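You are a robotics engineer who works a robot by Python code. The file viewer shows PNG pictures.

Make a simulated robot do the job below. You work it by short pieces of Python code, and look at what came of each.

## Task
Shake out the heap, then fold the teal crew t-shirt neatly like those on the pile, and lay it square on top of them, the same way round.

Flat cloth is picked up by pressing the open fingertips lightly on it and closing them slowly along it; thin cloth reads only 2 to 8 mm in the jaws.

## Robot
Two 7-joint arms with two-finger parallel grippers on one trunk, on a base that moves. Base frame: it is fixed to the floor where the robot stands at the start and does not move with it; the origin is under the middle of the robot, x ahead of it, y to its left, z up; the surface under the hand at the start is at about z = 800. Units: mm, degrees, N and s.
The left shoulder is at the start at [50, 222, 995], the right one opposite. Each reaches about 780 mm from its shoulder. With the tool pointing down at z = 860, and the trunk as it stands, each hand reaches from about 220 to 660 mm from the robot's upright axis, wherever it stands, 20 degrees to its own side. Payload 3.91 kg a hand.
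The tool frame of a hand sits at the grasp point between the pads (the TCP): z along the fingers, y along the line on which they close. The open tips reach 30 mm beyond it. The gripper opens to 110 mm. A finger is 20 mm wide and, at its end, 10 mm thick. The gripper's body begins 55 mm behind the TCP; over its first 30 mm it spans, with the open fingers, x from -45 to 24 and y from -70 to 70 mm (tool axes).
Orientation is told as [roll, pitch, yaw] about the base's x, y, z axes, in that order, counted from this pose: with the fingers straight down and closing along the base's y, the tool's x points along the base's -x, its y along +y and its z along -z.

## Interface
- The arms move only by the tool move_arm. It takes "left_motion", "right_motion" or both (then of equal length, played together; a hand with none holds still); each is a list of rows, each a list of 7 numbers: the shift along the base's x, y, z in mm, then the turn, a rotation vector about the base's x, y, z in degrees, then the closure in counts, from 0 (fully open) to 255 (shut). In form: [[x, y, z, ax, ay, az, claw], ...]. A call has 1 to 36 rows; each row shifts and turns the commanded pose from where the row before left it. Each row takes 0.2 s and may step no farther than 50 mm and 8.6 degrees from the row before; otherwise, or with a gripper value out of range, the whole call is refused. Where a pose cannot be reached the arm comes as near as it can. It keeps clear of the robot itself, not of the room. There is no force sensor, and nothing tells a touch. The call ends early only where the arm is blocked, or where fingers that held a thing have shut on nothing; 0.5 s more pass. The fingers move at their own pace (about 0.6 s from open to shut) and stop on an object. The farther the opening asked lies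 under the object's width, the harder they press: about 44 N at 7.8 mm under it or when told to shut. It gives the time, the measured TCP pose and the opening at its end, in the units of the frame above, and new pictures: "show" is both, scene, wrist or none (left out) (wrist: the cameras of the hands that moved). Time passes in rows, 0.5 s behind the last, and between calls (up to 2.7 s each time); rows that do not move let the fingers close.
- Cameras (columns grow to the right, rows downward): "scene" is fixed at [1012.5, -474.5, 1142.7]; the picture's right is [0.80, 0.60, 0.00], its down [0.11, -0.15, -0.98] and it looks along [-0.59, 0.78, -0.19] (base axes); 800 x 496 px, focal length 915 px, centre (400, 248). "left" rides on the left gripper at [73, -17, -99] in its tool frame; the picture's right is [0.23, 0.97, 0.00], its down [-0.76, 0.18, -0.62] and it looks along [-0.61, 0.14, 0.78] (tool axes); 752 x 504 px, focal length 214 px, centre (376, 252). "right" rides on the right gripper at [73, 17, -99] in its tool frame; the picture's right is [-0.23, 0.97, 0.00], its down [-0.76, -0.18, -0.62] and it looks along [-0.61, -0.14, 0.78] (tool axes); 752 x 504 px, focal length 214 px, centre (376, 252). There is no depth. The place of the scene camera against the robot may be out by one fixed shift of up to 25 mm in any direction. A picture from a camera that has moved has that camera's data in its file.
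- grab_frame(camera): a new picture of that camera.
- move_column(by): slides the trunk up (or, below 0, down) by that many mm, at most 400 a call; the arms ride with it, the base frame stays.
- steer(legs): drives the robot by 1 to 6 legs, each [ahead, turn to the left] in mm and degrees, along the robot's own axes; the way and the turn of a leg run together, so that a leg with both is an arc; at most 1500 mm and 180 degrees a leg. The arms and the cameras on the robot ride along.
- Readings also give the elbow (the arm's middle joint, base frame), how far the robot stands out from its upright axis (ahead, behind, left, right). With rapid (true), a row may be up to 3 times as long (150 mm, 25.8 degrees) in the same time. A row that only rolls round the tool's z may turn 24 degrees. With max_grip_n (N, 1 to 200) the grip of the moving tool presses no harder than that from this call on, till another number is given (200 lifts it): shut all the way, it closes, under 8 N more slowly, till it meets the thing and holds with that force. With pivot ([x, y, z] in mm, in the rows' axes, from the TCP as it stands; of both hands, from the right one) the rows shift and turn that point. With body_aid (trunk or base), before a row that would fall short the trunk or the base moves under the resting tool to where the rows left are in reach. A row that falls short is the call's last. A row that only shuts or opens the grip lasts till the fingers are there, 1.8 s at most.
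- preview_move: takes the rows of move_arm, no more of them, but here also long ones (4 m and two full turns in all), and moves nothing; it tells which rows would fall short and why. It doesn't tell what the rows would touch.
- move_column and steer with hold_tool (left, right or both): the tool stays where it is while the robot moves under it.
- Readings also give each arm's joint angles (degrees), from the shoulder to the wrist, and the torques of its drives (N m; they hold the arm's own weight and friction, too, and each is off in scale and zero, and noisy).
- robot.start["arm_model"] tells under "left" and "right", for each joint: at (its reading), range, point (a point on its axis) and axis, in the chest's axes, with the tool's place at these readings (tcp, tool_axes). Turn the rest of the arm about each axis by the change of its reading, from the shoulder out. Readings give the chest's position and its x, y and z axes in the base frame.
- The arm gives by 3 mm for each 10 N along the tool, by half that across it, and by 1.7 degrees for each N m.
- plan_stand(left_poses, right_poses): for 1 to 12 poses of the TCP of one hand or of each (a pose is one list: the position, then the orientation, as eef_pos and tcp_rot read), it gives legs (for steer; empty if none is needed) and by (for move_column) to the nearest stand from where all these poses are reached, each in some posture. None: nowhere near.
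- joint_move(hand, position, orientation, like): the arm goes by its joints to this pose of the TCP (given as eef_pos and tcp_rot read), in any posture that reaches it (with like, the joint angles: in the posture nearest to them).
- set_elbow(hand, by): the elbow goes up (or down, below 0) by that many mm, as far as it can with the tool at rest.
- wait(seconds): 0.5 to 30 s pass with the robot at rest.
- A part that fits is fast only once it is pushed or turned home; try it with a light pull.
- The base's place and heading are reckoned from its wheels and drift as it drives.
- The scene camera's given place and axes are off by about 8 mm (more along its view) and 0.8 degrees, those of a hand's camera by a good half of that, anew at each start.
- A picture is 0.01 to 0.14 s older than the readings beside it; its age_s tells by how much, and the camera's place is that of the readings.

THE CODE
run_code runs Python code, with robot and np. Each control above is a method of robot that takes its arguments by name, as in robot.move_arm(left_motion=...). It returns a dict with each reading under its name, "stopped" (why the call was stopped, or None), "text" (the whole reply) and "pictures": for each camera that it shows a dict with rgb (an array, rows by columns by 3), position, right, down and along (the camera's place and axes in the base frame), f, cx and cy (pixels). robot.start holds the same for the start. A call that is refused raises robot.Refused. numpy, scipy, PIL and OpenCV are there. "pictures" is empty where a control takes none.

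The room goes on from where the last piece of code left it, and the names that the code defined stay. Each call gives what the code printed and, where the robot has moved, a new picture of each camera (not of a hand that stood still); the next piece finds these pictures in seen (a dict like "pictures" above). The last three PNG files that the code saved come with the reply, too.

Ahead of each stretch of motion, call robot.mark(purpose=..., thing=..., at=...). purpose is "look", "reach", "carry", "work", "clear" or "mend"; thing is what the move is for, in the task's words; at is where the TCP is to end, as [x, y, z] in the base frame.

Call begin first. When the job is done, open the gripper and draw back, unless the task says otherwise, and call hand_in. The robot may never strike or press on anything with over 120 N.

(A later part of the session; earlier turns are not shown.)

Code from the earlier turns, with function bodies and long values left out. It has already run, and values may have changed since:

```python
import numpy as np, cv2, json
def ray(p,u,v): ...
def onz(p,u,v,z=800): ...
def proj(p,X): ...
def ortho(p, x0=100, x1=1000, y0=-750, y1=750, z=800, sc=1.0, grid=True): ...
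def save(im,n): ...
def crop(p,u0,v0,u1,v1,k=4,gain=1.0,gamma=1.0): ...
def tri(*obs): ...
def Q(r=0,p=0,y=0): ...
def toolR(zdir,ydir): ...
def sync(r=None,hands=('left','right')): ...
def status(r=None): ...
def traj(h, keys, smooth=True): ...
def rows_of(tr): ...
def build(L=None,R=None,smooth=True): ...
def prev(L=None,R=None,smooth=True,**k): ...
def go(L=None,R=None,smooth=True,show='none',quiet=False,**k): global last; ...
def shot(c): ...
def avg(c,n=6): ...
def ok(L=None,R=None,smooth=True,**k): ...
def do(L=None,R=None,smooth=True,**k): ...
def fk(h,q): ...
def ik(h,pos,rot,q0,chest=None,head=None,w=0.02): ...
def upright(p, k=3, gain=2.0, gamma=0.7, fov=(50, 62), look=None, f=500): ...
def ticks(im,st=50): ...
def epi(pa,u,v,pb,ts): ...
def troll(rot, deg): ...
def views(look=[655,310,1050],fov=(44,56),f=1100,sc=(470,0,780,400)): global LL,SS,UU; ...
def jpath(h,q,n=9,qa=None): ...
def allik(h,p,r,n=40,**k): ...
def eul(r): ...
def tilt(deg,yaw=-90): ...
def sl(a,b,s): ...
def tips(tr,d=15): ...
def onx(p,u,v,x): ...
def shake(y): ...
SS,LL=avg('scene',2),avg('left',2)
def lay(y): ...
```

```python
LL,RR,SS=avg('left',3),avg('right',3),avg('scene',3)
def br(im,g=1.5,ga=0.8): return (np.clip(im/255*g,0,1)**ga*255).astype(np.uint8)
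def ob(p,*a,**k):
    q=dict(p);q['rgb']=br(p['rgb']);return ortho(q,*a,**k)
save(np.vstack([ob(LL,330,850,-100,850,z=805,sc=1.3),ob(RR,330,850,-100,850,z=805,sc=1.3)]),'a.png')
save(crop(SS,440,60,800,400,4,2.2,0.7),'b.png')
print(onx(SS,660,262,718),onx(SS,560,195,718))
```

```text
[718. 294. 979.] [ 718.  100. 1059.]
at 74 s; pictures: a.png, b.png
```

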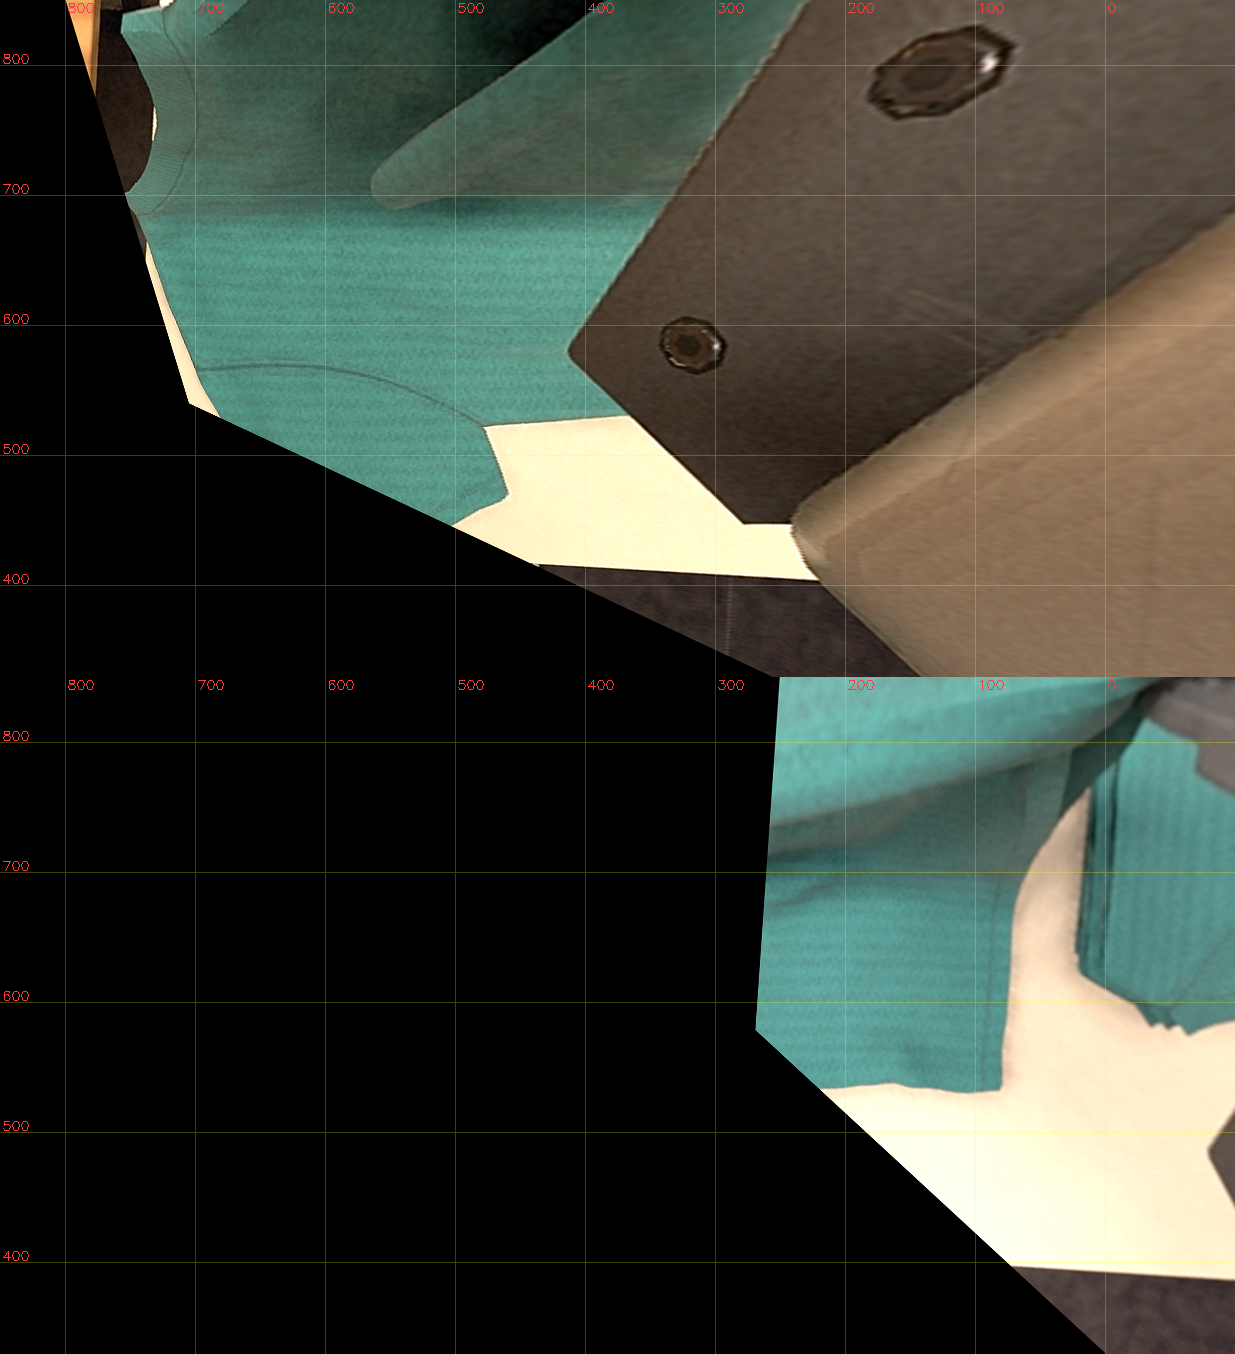

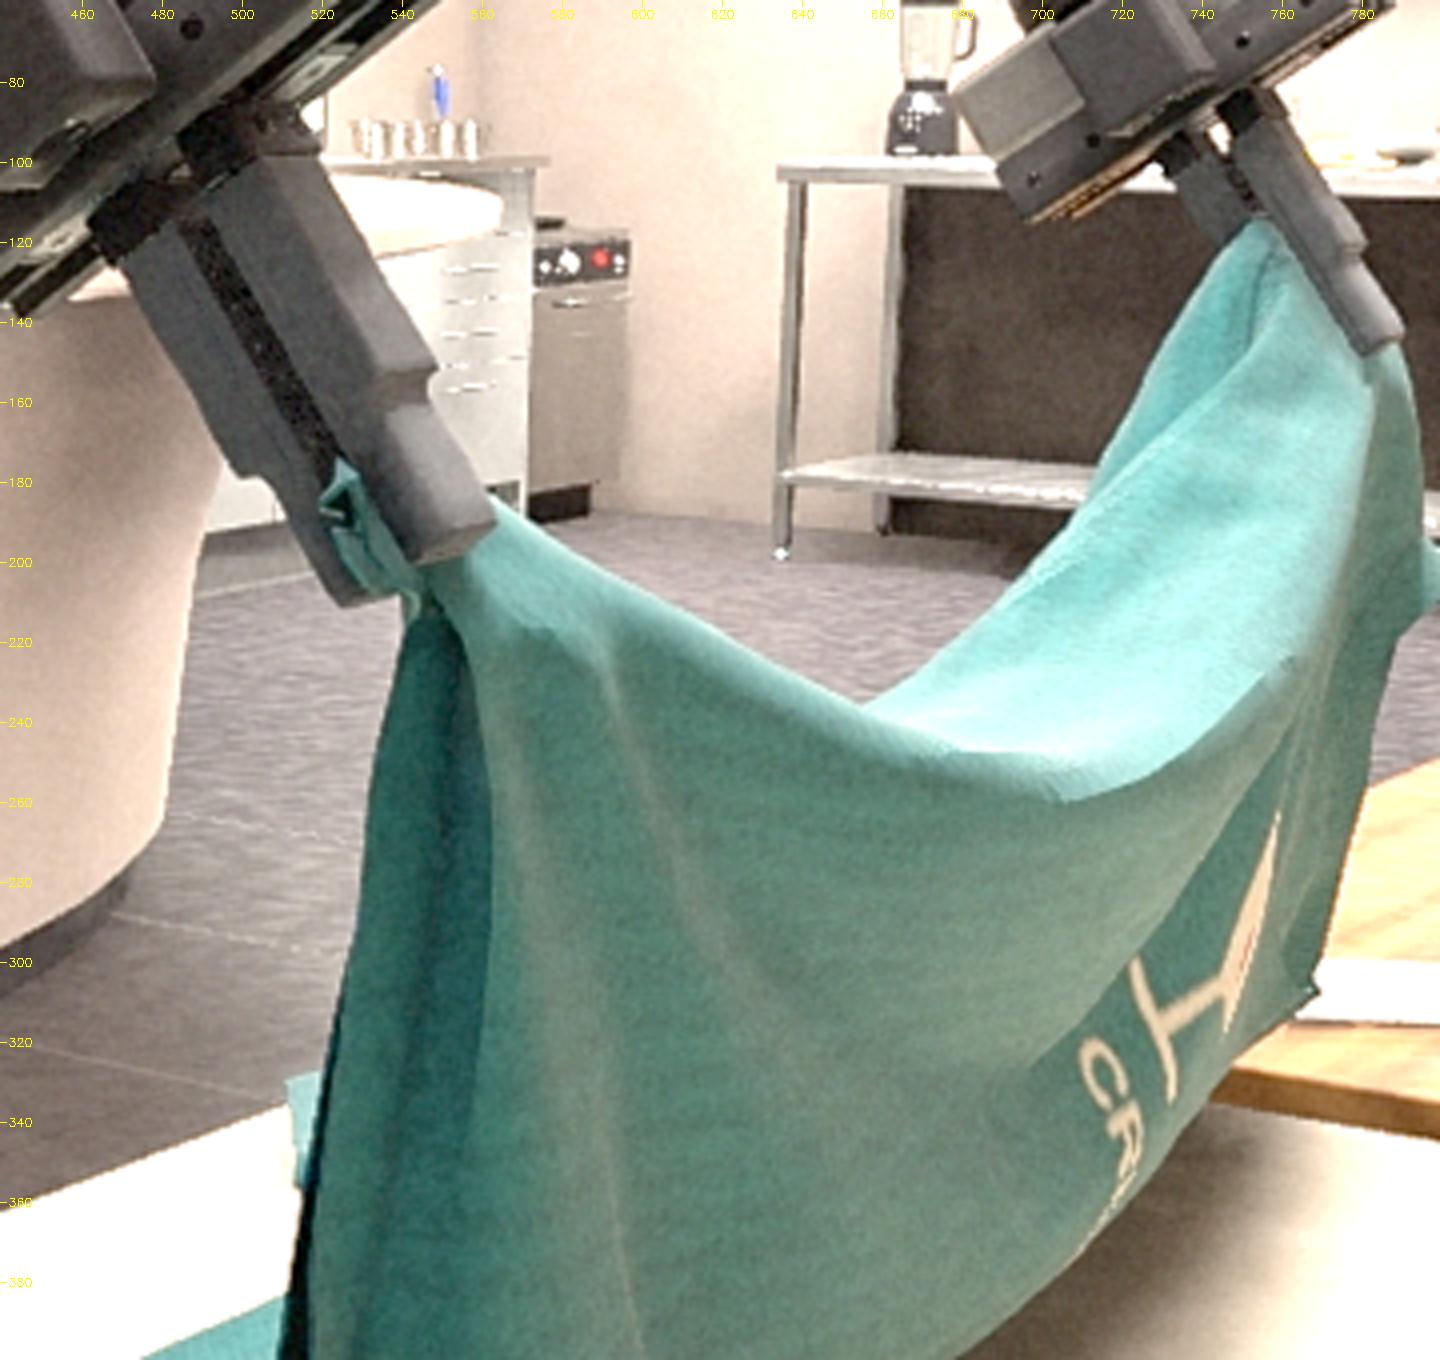

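```python
robot.mark(purpose='work',thing='t-shirt (lay it flat, print down)',at=[890,682,838])
last=robot.move_column(by=-225,hold_tool='both');status();print(last['text'][:300])
sync()
L=[(5,(775,668,985),tilt(37),255),(5,(850,682,890),tilt(40),255),(4,(888,683,840),tilt(40),255)]
R=[(5,(785,81,995),tilt(37),255),(5,(870,80,905),tilt(42),255),(4,(918,79,852),tilt(45),255)]
print(ok(L,R))
```

```text
t 78.3 stopped None base [167.8, 369.9, -1.1] chest [171.9, 369.4, 1010.0] out [560.0, 290.0, 520.0, 510.0]
  left [699.9, 645.7, 1078.5] [34.7, 0.3, -90.1] w 3.0 cmd [ 700.  646. 1078.] q [129.6, 53.3, -101.1, 92.9, 92.0, -83.2, -50.1] elb [382.0, 814.0, 1131.0]
  right [700.1, 81.4, 1079.8] [35.1, 0.0, -89.7] w 4.9 cmd [ 700.   81. 1078.] q [127.1, 51.7, -98.6, 90.5, -88.2, 82.5, -52.6] elb [375.0, -78.0, 1128.0]
t: 78.3
left_eef_pos: [699.9, 645.7, 1078.5]
left_tcp_rot: [34.7, 0.3, -90.1]
left_grip_width: 3.0
left_joint angles: [129.6, 53.3, -101.1, 92.9, 92.0, -83.2, -50.1]
left_joint torques: [10.24, -3.26, 5.99, -2.29, -0.47, 0.53, 0.01]
left_elbow: [382.0, 814.0, 1131.0]
right_eef_pos: [700.1, 81.4, 107
True
at 78 s; pictures: scene
```

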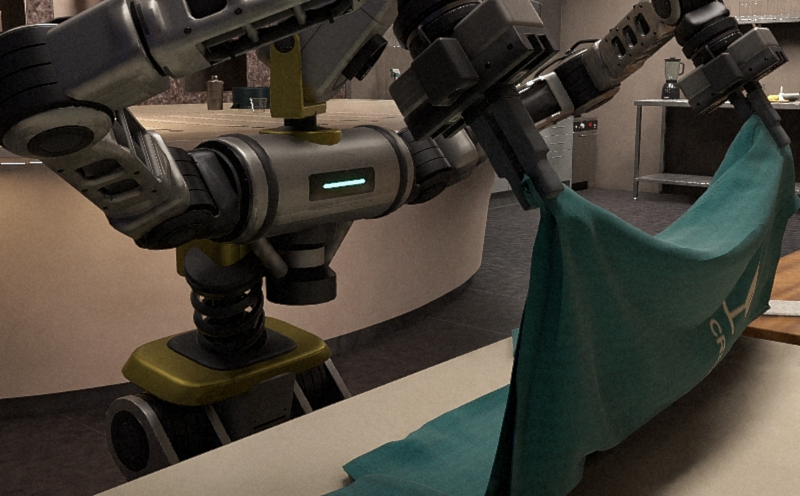

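```python
do(L[:2],R[:2])
LL,RR,SS=avg('left',3),avg('right',3),avg('scene',3)
print(last['left_joint torques'],last['right_joint torques'])
save(crop(SS,320,250,800,496,3,2.2,0.7),'b.png')
```

```text
t 81.5 stopped None base [167.8, 369.9, -1.1] chest [172.1, 369.4, 1010.1] out [730.0, 290.0, 480.0, 440.0]
  left [849.8, 682.1, 888.4] [40.1, 0.0, -90.3] w 3.0 cmd [850. 682. 890.] q [102.1, 43.5, -107.1, 67.2, 82.3, -49.2, -59.4] elb [455.0, 777.0, 1052.0]
  right [869.9, 80.0, 903.6] [41.8, -0.2, -90.0] w 4.9 cmd [870.  80. 905.] q [99.5, 34.2, -101.8, 58.4, -99.0, 50.7, -60.9] elb [469.0, -10.0, 1049.0]
[15.48, 0.22, 5.86, -2.15, -0.5, 0.35, 0.06] [18.98, 0.2, 4.2, -1.2, -0.51, -0.61, -0.01]
at 82 s; pictures: scene, right, left, b.png
```

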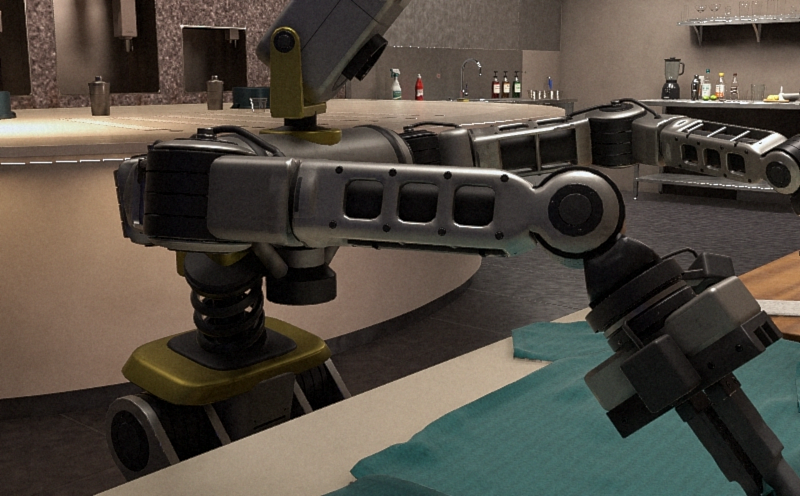

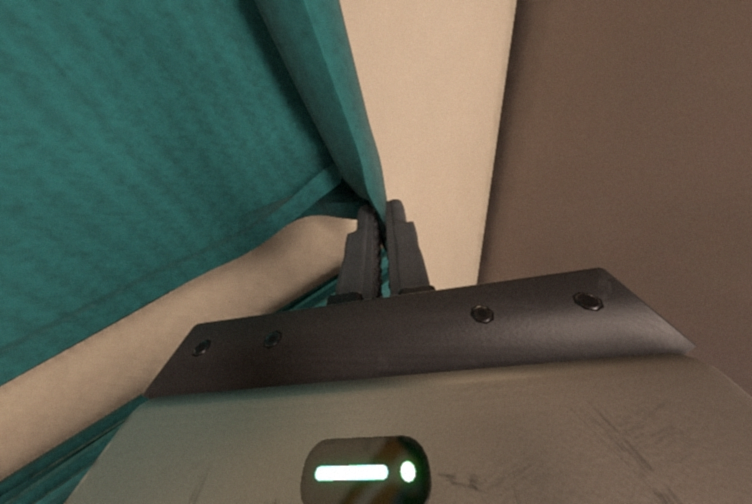

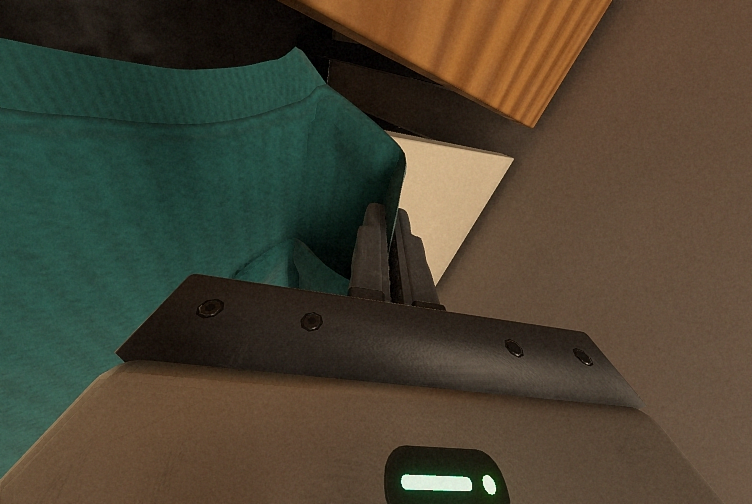

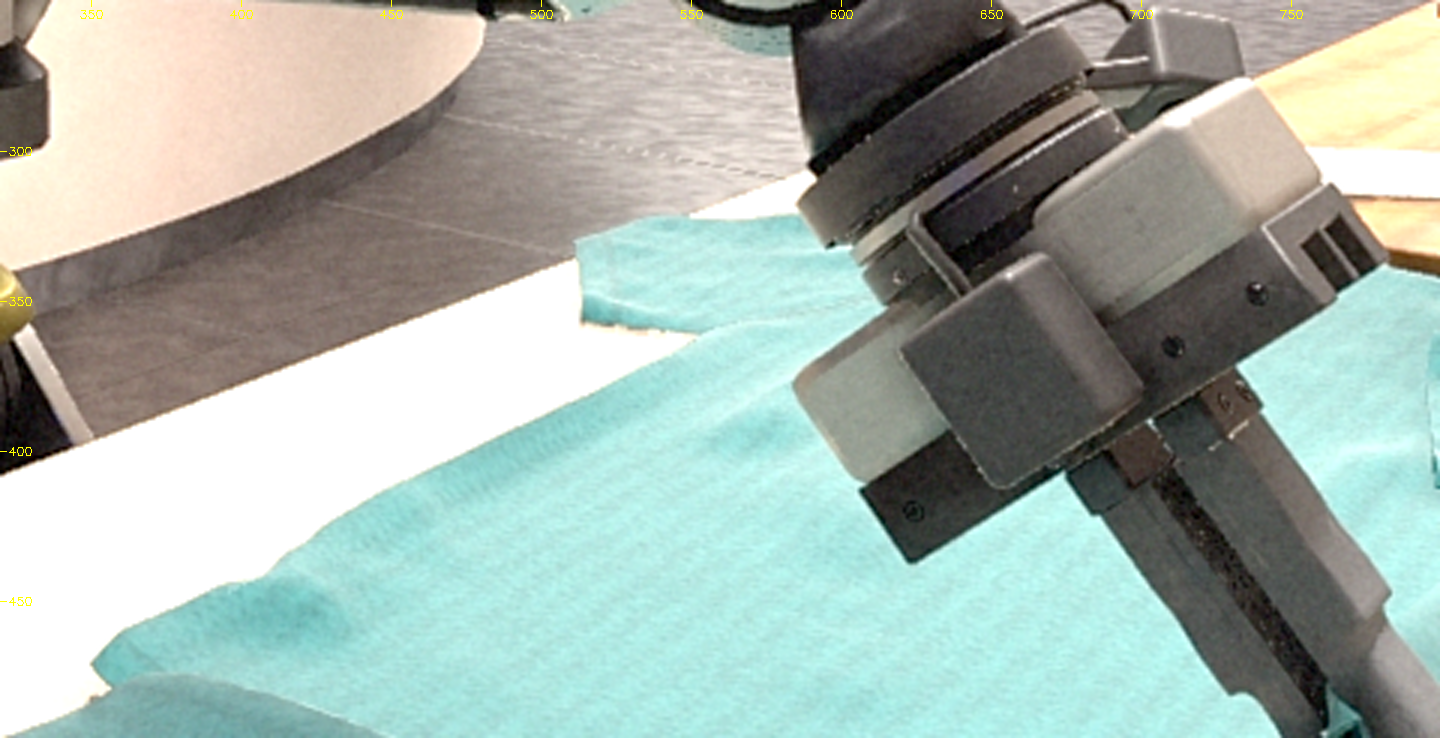

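```python
L=[(4,(893,683,840),tilt(35),255)]
R=[(4,(915,79,854),tilt(44),255)]
do(L,R)
robot.mark(purpose='clear',thing='shoulder of the t-shirt',at=[880,685,930])
L=[(2,(893,683,846),tilt(35),195),(1,None,None,195),(3,(885,685,920),tilt(35),170)]
do(L)
robot.mark(purpose='reach',thing='far sleeve',at=[830,570,835])
L=[(12,(760,590,1010),Q(0,-15,-5),90)]
do(L)
LL,SS=avg('left',4),avg('scene',3)
save(ob(LL,550,1100,200,800,z=808,sc=2),'a.png')
```

```text
t 83.1 stopped None base [167.8, 369.9, -1.1] chest [171.8, 369.4, 1010.1] out [780.0, 290.0, 430.0, 380.0]
  left [893.3, 682.6, 839.0] [35.3, -0.1, -90.1] w 3.0 cmd [893. 683. 840.] q [92.2, 29.3, -101.7, 38.9, 92.2, -50.2, -77.1] elb [498.0, 714.0, 1017.0]
  right [915.2, 79.7, 853.1] [43.7, 0.1, -90.1] w 4.9 cmd [915.  79. 854.] q [90.5, 22.6, -98.4, 34.9, -94.1, 43.1, -73.7] elb [498.0, 45.0, 1010.0]
t 84.9 stopped None base [167.8, 369.9, -1.1] chest [172.0, 369.3, 1010.3] out [780.0, 290.0, 430.0, 380.0]
  left [885.4, 685.6, 919.6] [35.3, -0.1, -90.1] w 36.1 cmd [885. 685. 920.] q [101.1, 31.1, -102.4, 41.9, 93.7, -58.1, -76.9] elb [490.0, 722.0, 1057.0]
  right [914.9, 79.1, 852.9] [43.7, 0.0, -90.2] w 4.9 cmd [915.  79. 854.] q [90.5, 22.8, -98.6, 35.3, -94.4, 43.1, -73.3] elb [498.0, 44.0, 1010.0]
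t 87.8 stopped None base [167.8, 369.9, -1.1] chest [172.1, 369.2, 1010.0] out [780.0, 290.0, 430.0, 380.0]
  left [761.0, 589.7, 1009.2] [0.4, -15.0, -4.6] w 71.1 cmd [ 760.  590. 1010.] q [117.4, 31.8, -103.2, 63.6, 102.8, -88.6, 27.0] elb [465.0, 726.0, 1127.0]
  right [915.0, 79.0, 852.6] [43.7, 0.0, -90.3] w 4.9 cmd [915.  79. 854.] q [90.6, 22.8, -98.6, 35.3, -94.4, 43.1, -73.3] elb [498.0, 44.0, 1010.0]
at 88 s; pictures: scene, right, left, a.png
```

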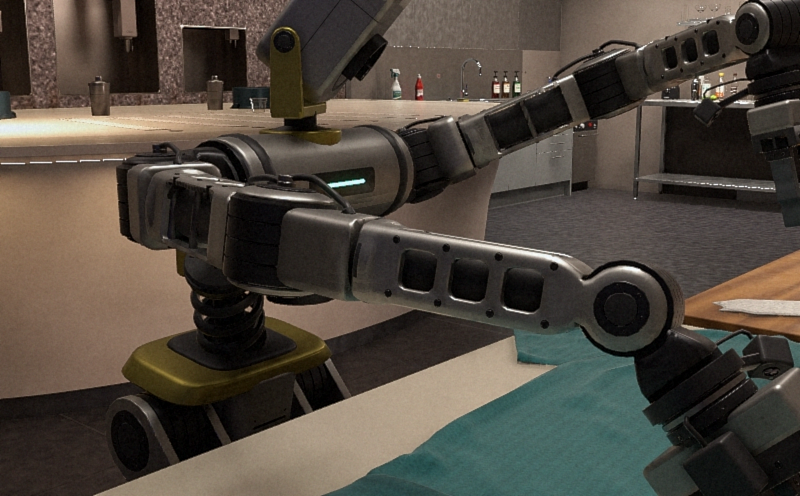

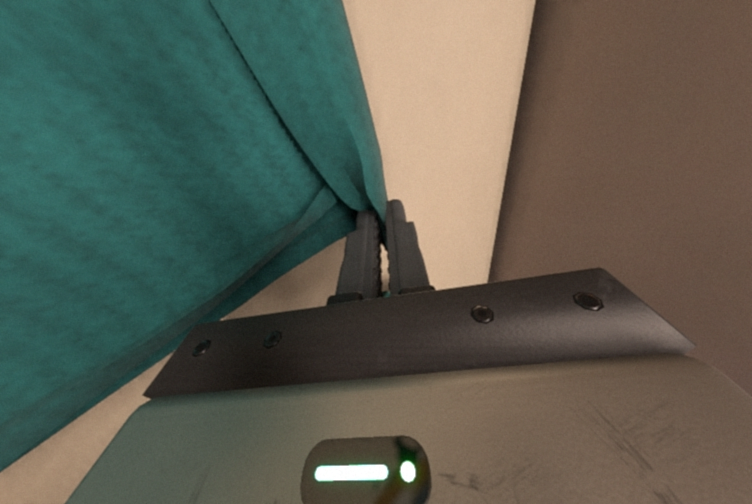

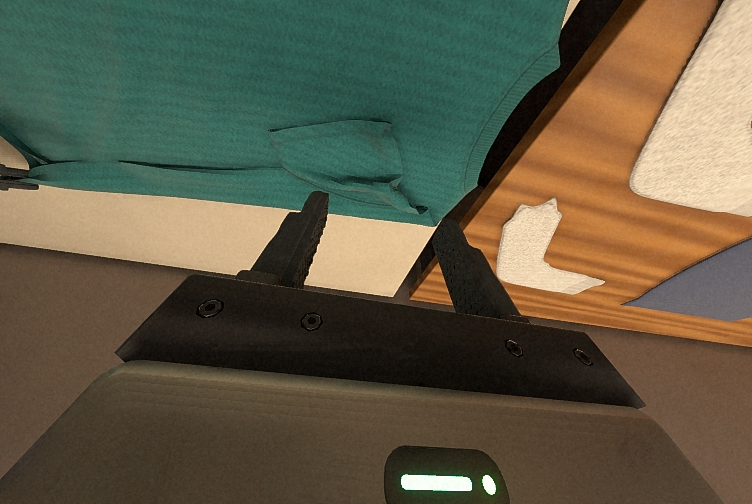

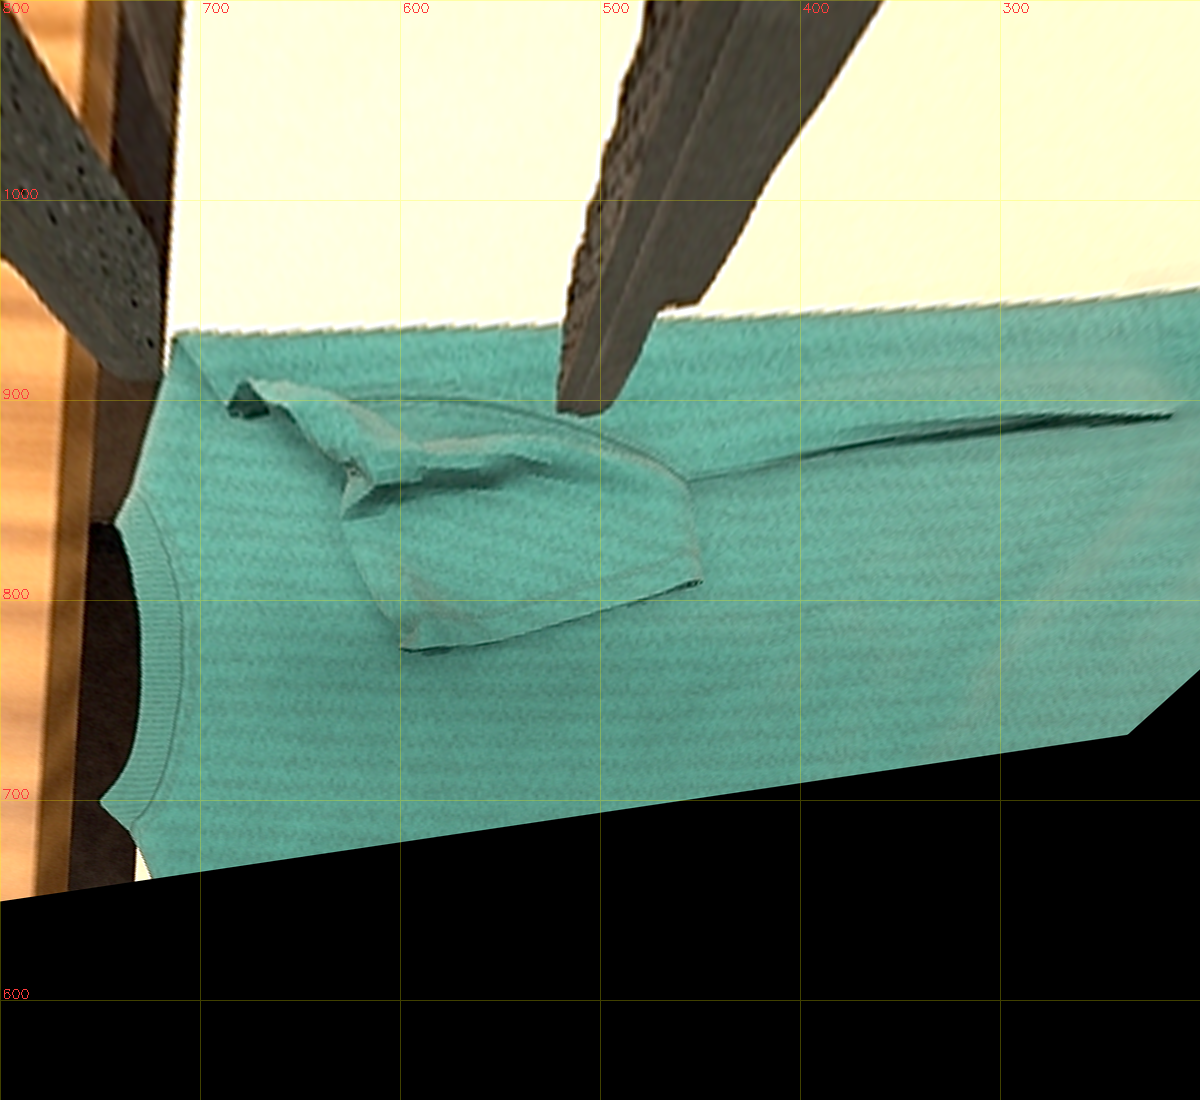

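```python
RR=avg('right',4)
save(ob(LL,700,1100,-50,400,z=808,sc=2.5),'a.png')
save(crop(RR,150,0,450,320,4,2.2,0.7),'b.png')
save(ob(SS,380,850,0,760,z=805,sc=1.6),'c.png')
```

```text
at 88 s; pictures: a.png, b.png, c.png
```

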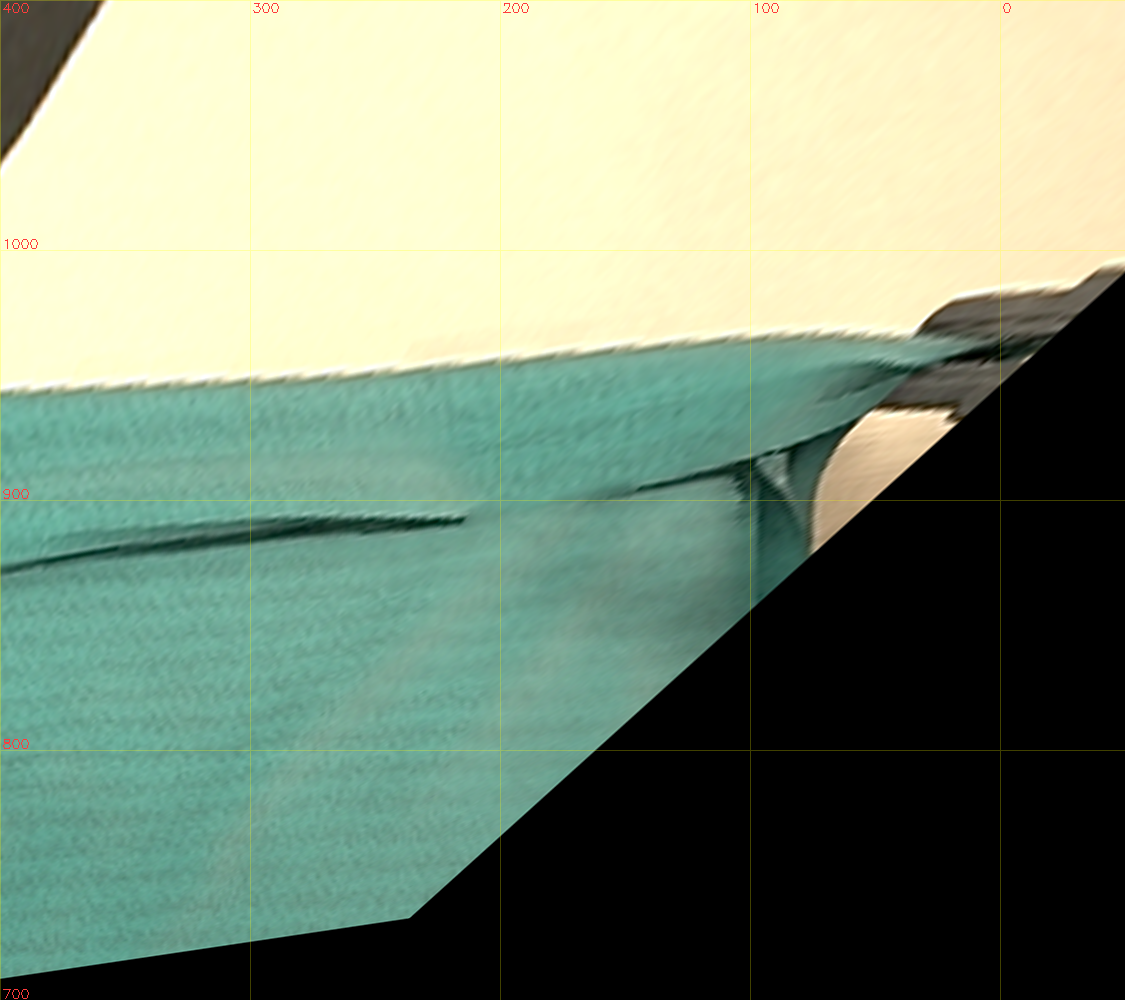

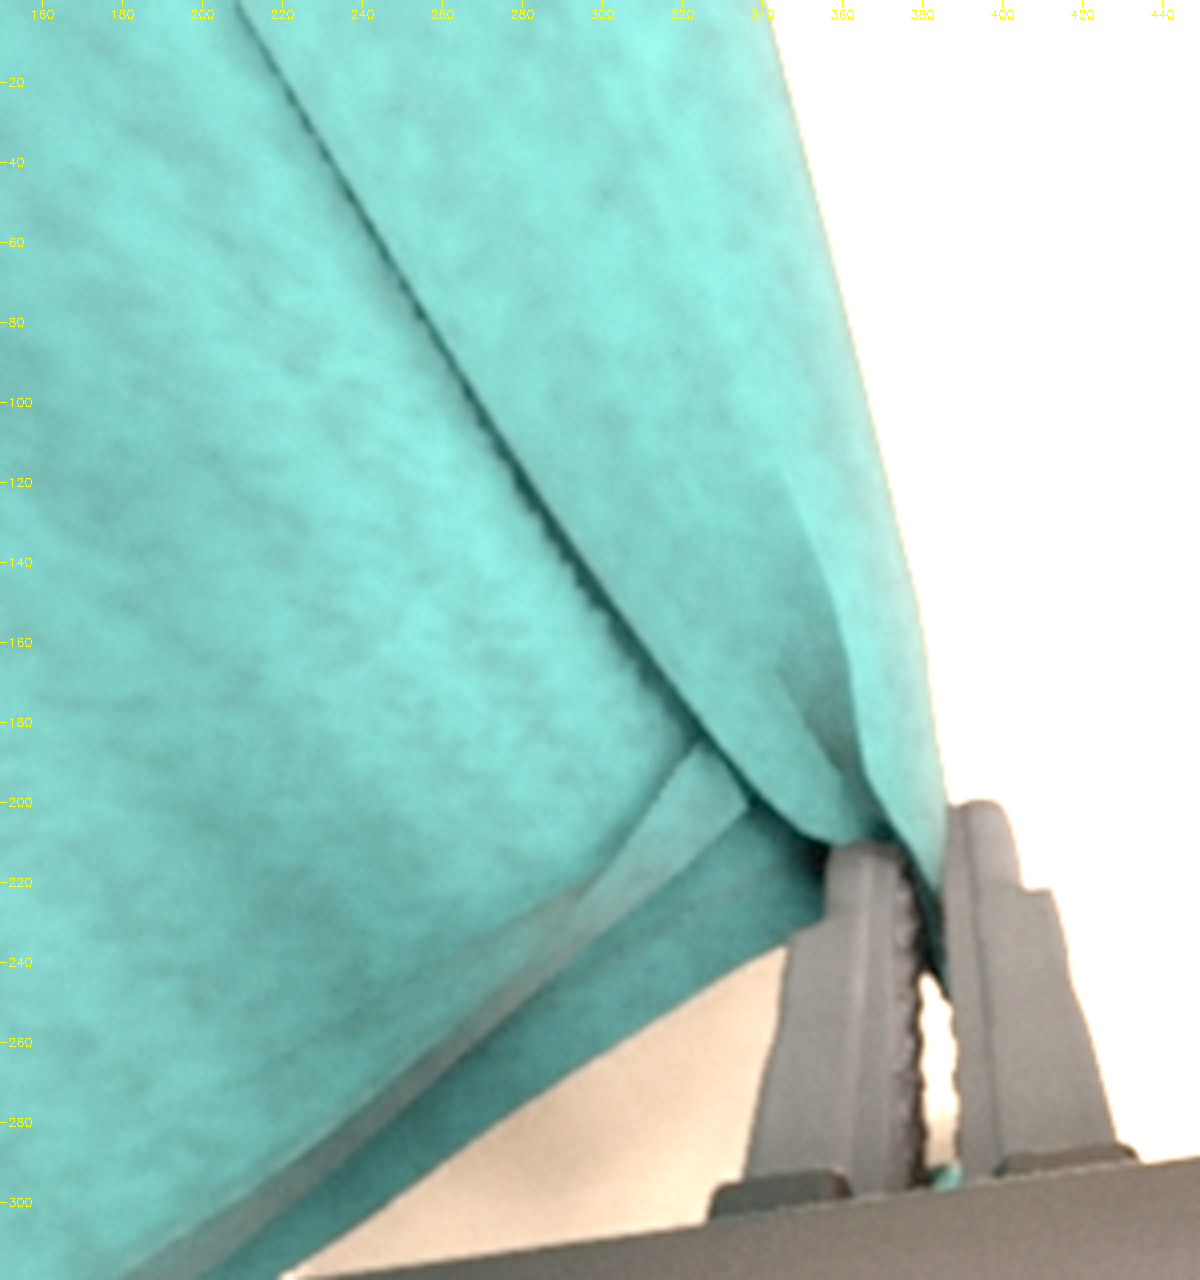

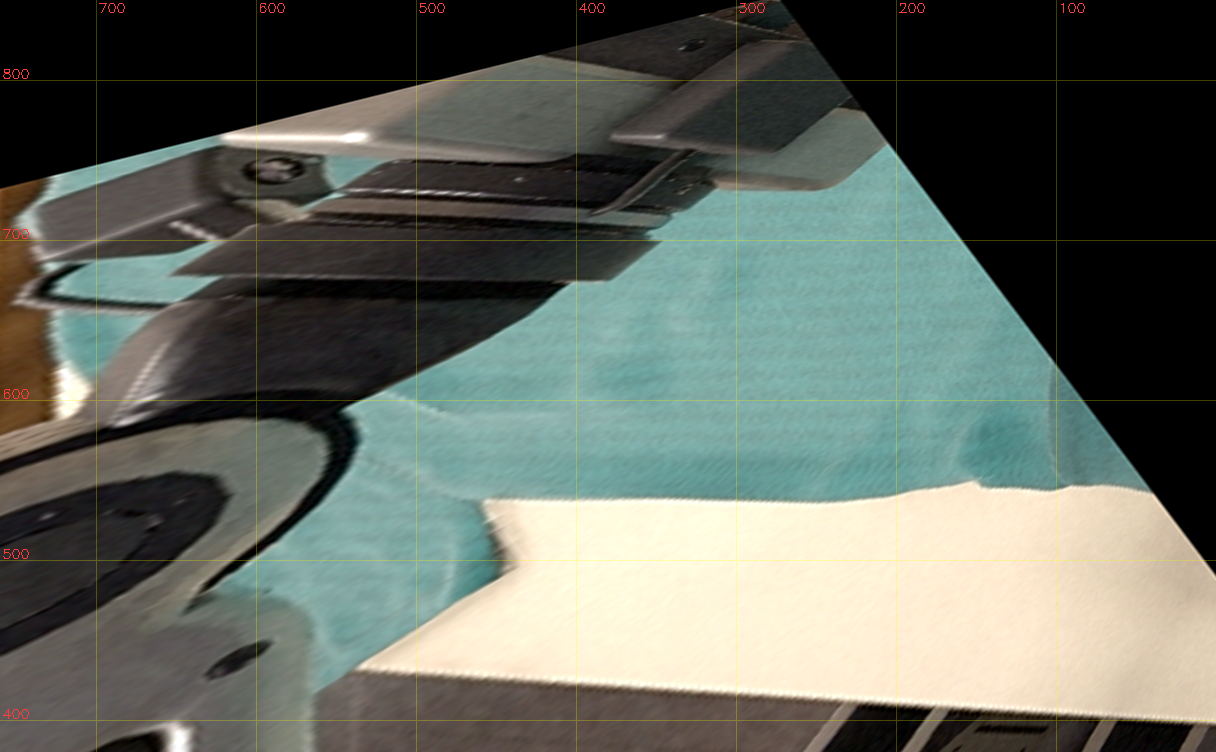

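```python
LA=LL
do(L=[(5,(793,585,885),Q(0,-6,0),115)])
LB=avg('left',4)
save(np.hstack([ob(LA,720,960,420,760,z=808,sc=2.2),ob(LB,720,960,420,760,z=808,sc=2.2)]),'a.png')
def height(pa,pb,x,y,r=14,zs=np.arange(796,840,1.0)):
    sc=[]
    for z in zs:
        a=ortho(pa,x-r,x+r,y-r,y+r,z=z,sc=2,grid=False)[...,1].astype(np.float32);b=ortho(pb,x-r,x+r,y-r,y+r,z=z,sc=2,grid=False)[...,1].astype(np.float32)
        a=cv2.GaussianBlur(a,(0,0),1.5)-cv2.GaussianBlur(a,(0,0),8);b=cv2.GaussianBlur(b,(0,0),1.5)-cv2.GaussianBlur(b,(0,0),8)
        sc.append((a*b).sum()/np.sqrt((a*a).sum()*(b*b).sum()+1e-6))
    i=int(np.argmax(sc));return zs[i],round(float(sc[i]),2)
for xy in [(778,595),(790,520),(810,455),(800,610),(845,625),(865,590),(860,455),(770,712),(820,718),(770,640),(760,520)]: print(xy,height(LA,LB,*xy))
```

```text
t 89.4 stopped None base [167.8, 369.9, -1.1] chest [172.1, 369.3, 1010.2] out [780.0, 290.0, 390.0, 380.0]
  left [793.8, 585.3, 883.1] [0.2, -5.9, 0.1] w 59.3 cmd [793. 585. 885.] q [102.6, 23.3, -105.6, 48.0, 103.0, -84.7, 24.4] elb [503.0, 685.0, 1066.0]
  right [915.1, 79.1, 852.8] [43.7, 0.0, -90.2] w 4.9 cmd [915.  79. 854.] q [90.6, 22.8, -98.6, 35.3, -94.4, 43.1, -73.3] elb [498.0, 44.0, 1010.0]
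(778, 595) (np.float64(808.0), 0.64)
(790, 520) (np.float64(824.0), 0.8)
(810, 455) (np.float64(818.0), 0.72)
(800, 610) (np.float64(802.0), 0.62)
(845, 625) (np.float64(822.0), 0.61)
(865, 590) (np.float64(807.0), 0.29)
(860, 455) (np.float64(819.0), 0.72)
(770, 712) (np.float64(808.0), 0.77)
(820, 718) (np.float64(807.0), 0.6)
(770, 640) (np.float64(805.0), 0.69)
(760, 520) (np.float64(814.0), 0.64)
at 89 s; pictures: scene, left, a.png
```

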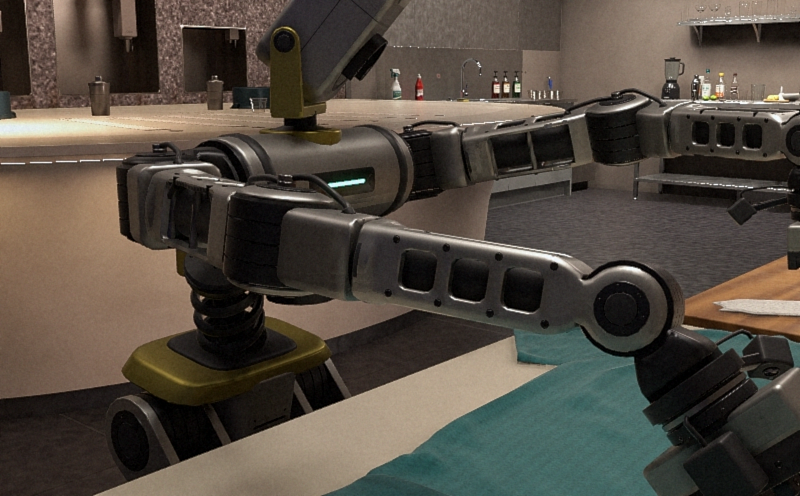

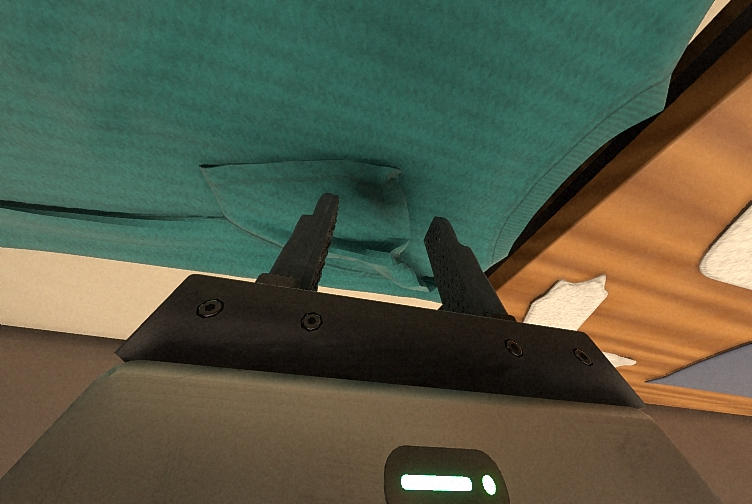

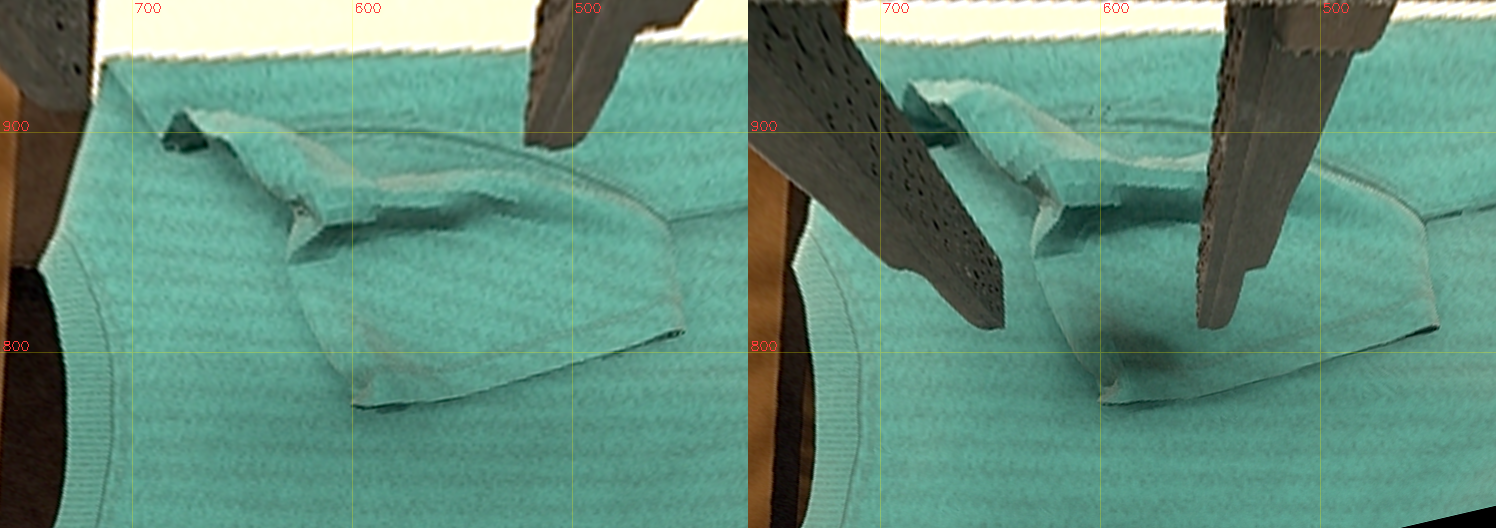

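```python
robot.mark(purpose='reach',thing='far sleeve',at=[793,590,838])
do(L=[(3,(793,590,843),None,115),(1,(793,590,838.5),None,115)])
do(L=[(7,None,None,255),(1,None,None,255)])
robot.mark(purpose='work',thing='t-shirt (fold the far side in)',at=[690,590,848])
do(L=[(3,(785,590,868),None,255)])
LB=avg('left',3)
save(crop(LB,180,80,560,320,4,2.0,0.7),'a.png')
```

```text
t 90.4 stopped None base [167.8, 369.9, -1.1] chest [172.1, 369.4, 1009.8] out [780.0, 290.0, 400.0, 380.0]
  left [793.2, 590.3, 837.2] [0.2, -5.9, 0.0] w 59.3 cmd [793.  590.  838.5] q [99.1, 24.6, -108.0, 50.1, 102.8, -79.3, 25.1] elb [504.0, 692.0, 1048.0]
  right [915.0, 79.2, 852.7] [43.7, 0.0, -90.2] w 4.9 cmd [915.  79. 854.] q [90.6, 22.8, -98.6, 35.3, -94.4, 43.1, -73.3] elb [498.0, 44.0, 1010.0]
t 93.4 stopped None base [167.8, 369.9, -1.1] chest [172.0, 369.3, 1009.8] out [780.0, 290.0, 400.0, 380.0]
  left [793.2, 589.9, 837.9] [0.1, -6.0, 0.1] w 3.0 cmd [793.  590.  838.5] q [99.1, 24.6, -107.9, 50.2, 102.8, -79.3, 25.1] elb [504.0, 692.0, 1048.0]
  right [914.9, 79.2, 853.0] [43.7, 0.0, -90.2] w 4.9 cmd [915.  79. 854.] q [90.6, 22.8, -98.6, 35.3, -94.4, 43.1, -73.3] elb [498.0, 44.0, 1010.0]
t 94.4 stopped None base [167.8, 369.9, -1.1] chest [172.0, 369.4, 1009.8] out [780.0, 290.0, 400.0, 380.0]
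  left [785.2, 590.3, 866.7] [0.1, -6.0, 0.0] w 3.0 cmd [785. 590. 868.] q [102.2, 26.3, -106.7, 53.5, 102.7, -82.3, 26.6] elb [499.0, 700.0, 1062.0]
  right [914.9, 79.2, 852.9] [43.7, 0.0, -90.2] w 4.9 cmd [915.  79. 854.] q [90.6, 22.8, -98.5, 35.3, -94.4, 43.1, -73.3] elb [498.0, 44.0, 1010.0]
at 95 s; pictures: scene, left, a.png
```

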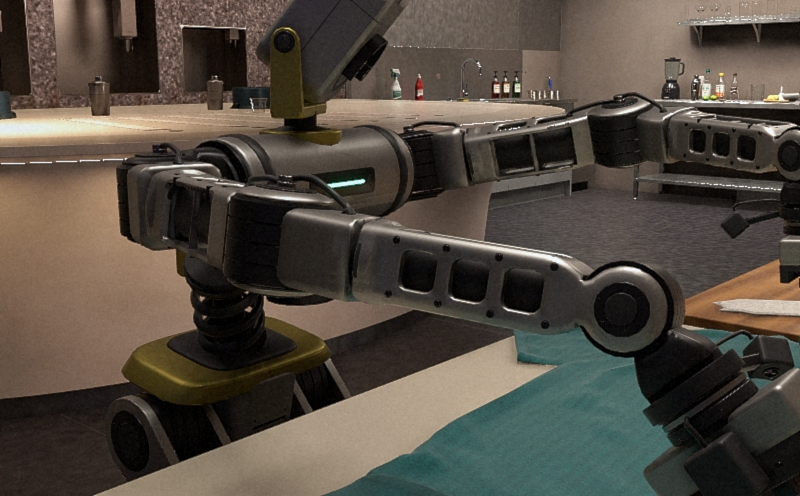

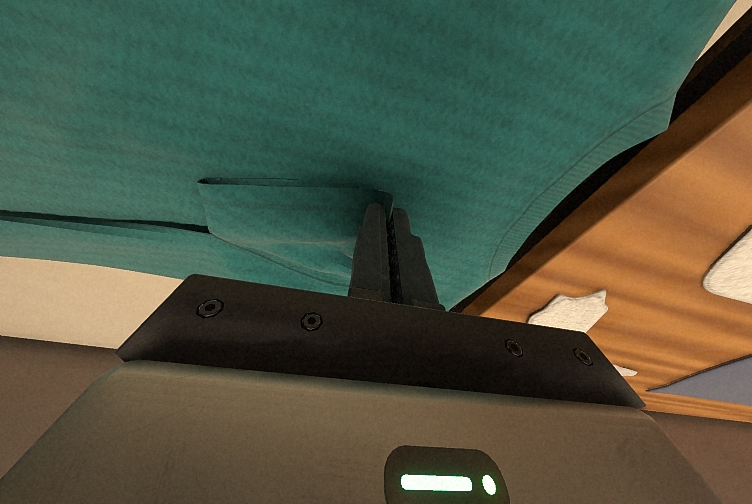

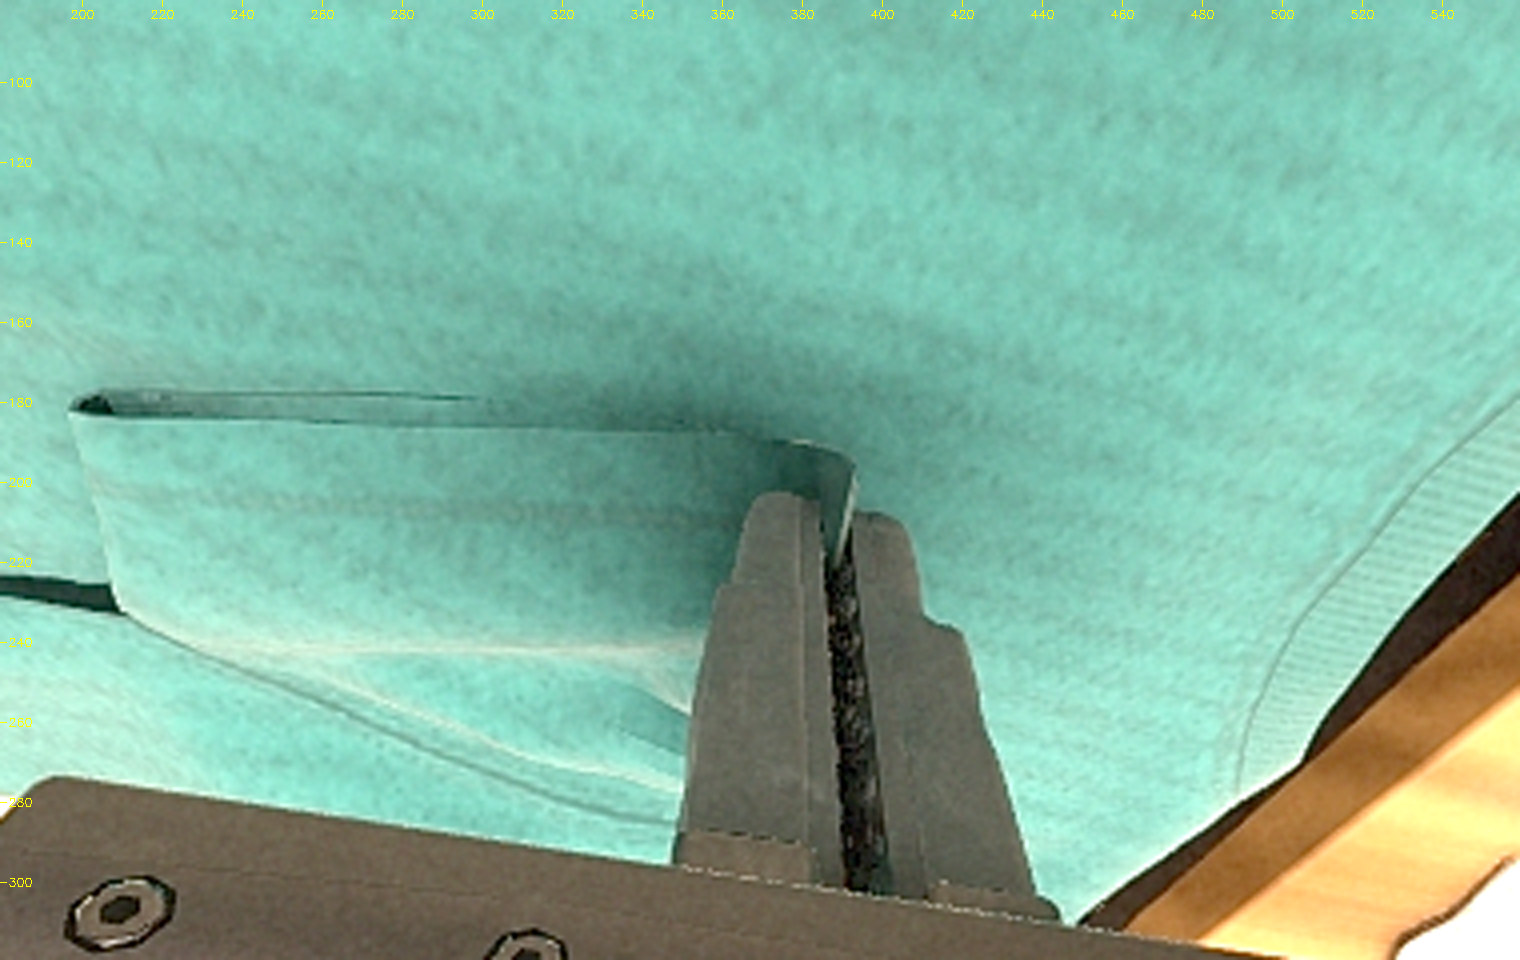

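```python
L=[(5,(735,588,872),Q(0,-12,0),255),(5,(690,585,850),Q(0,-18,0),255)]
R=[(5,(885,78,868),tilt(44),255),(5,(852,78,848),tilt(44),255)]
do(L,R)
LB,RR=avg('left',3),avg('right',3)
save(ob(LB,600,1000,200,800,z=812,sc=2),'a.png')
save(crop(RR,150,0,450,320,3,2.2,0.7),'b.png')
```

```text
t 97.1 stopped None base [167.8, 369.9, -1.1] chest [172.1, 369.3, 1010.1] out [720.0, 290.0, 500.0, 460.0]
  left [690.3, 585.2, 848.3] [0.1, -17.9, 0.3] w 3.0 cmd [690. 585. 850.] q [109.3, 47.2, -112.2, 100.3, 86.7, -69.4, 54.9] elb [436.0, 792.0, 1074.0]
  right [851.7, 77.9, 846.7] [43.7, 0.0, -90.2] w 4.9 cmd [852.  78. 848.] q [96.5, 38.9, -107.2, 68.0, -107.6, 42.6, -49.3] elb [457.0, -30.0, 1032.0]
at 97 s; pictures: scene, right, left, a.png, b.png
```

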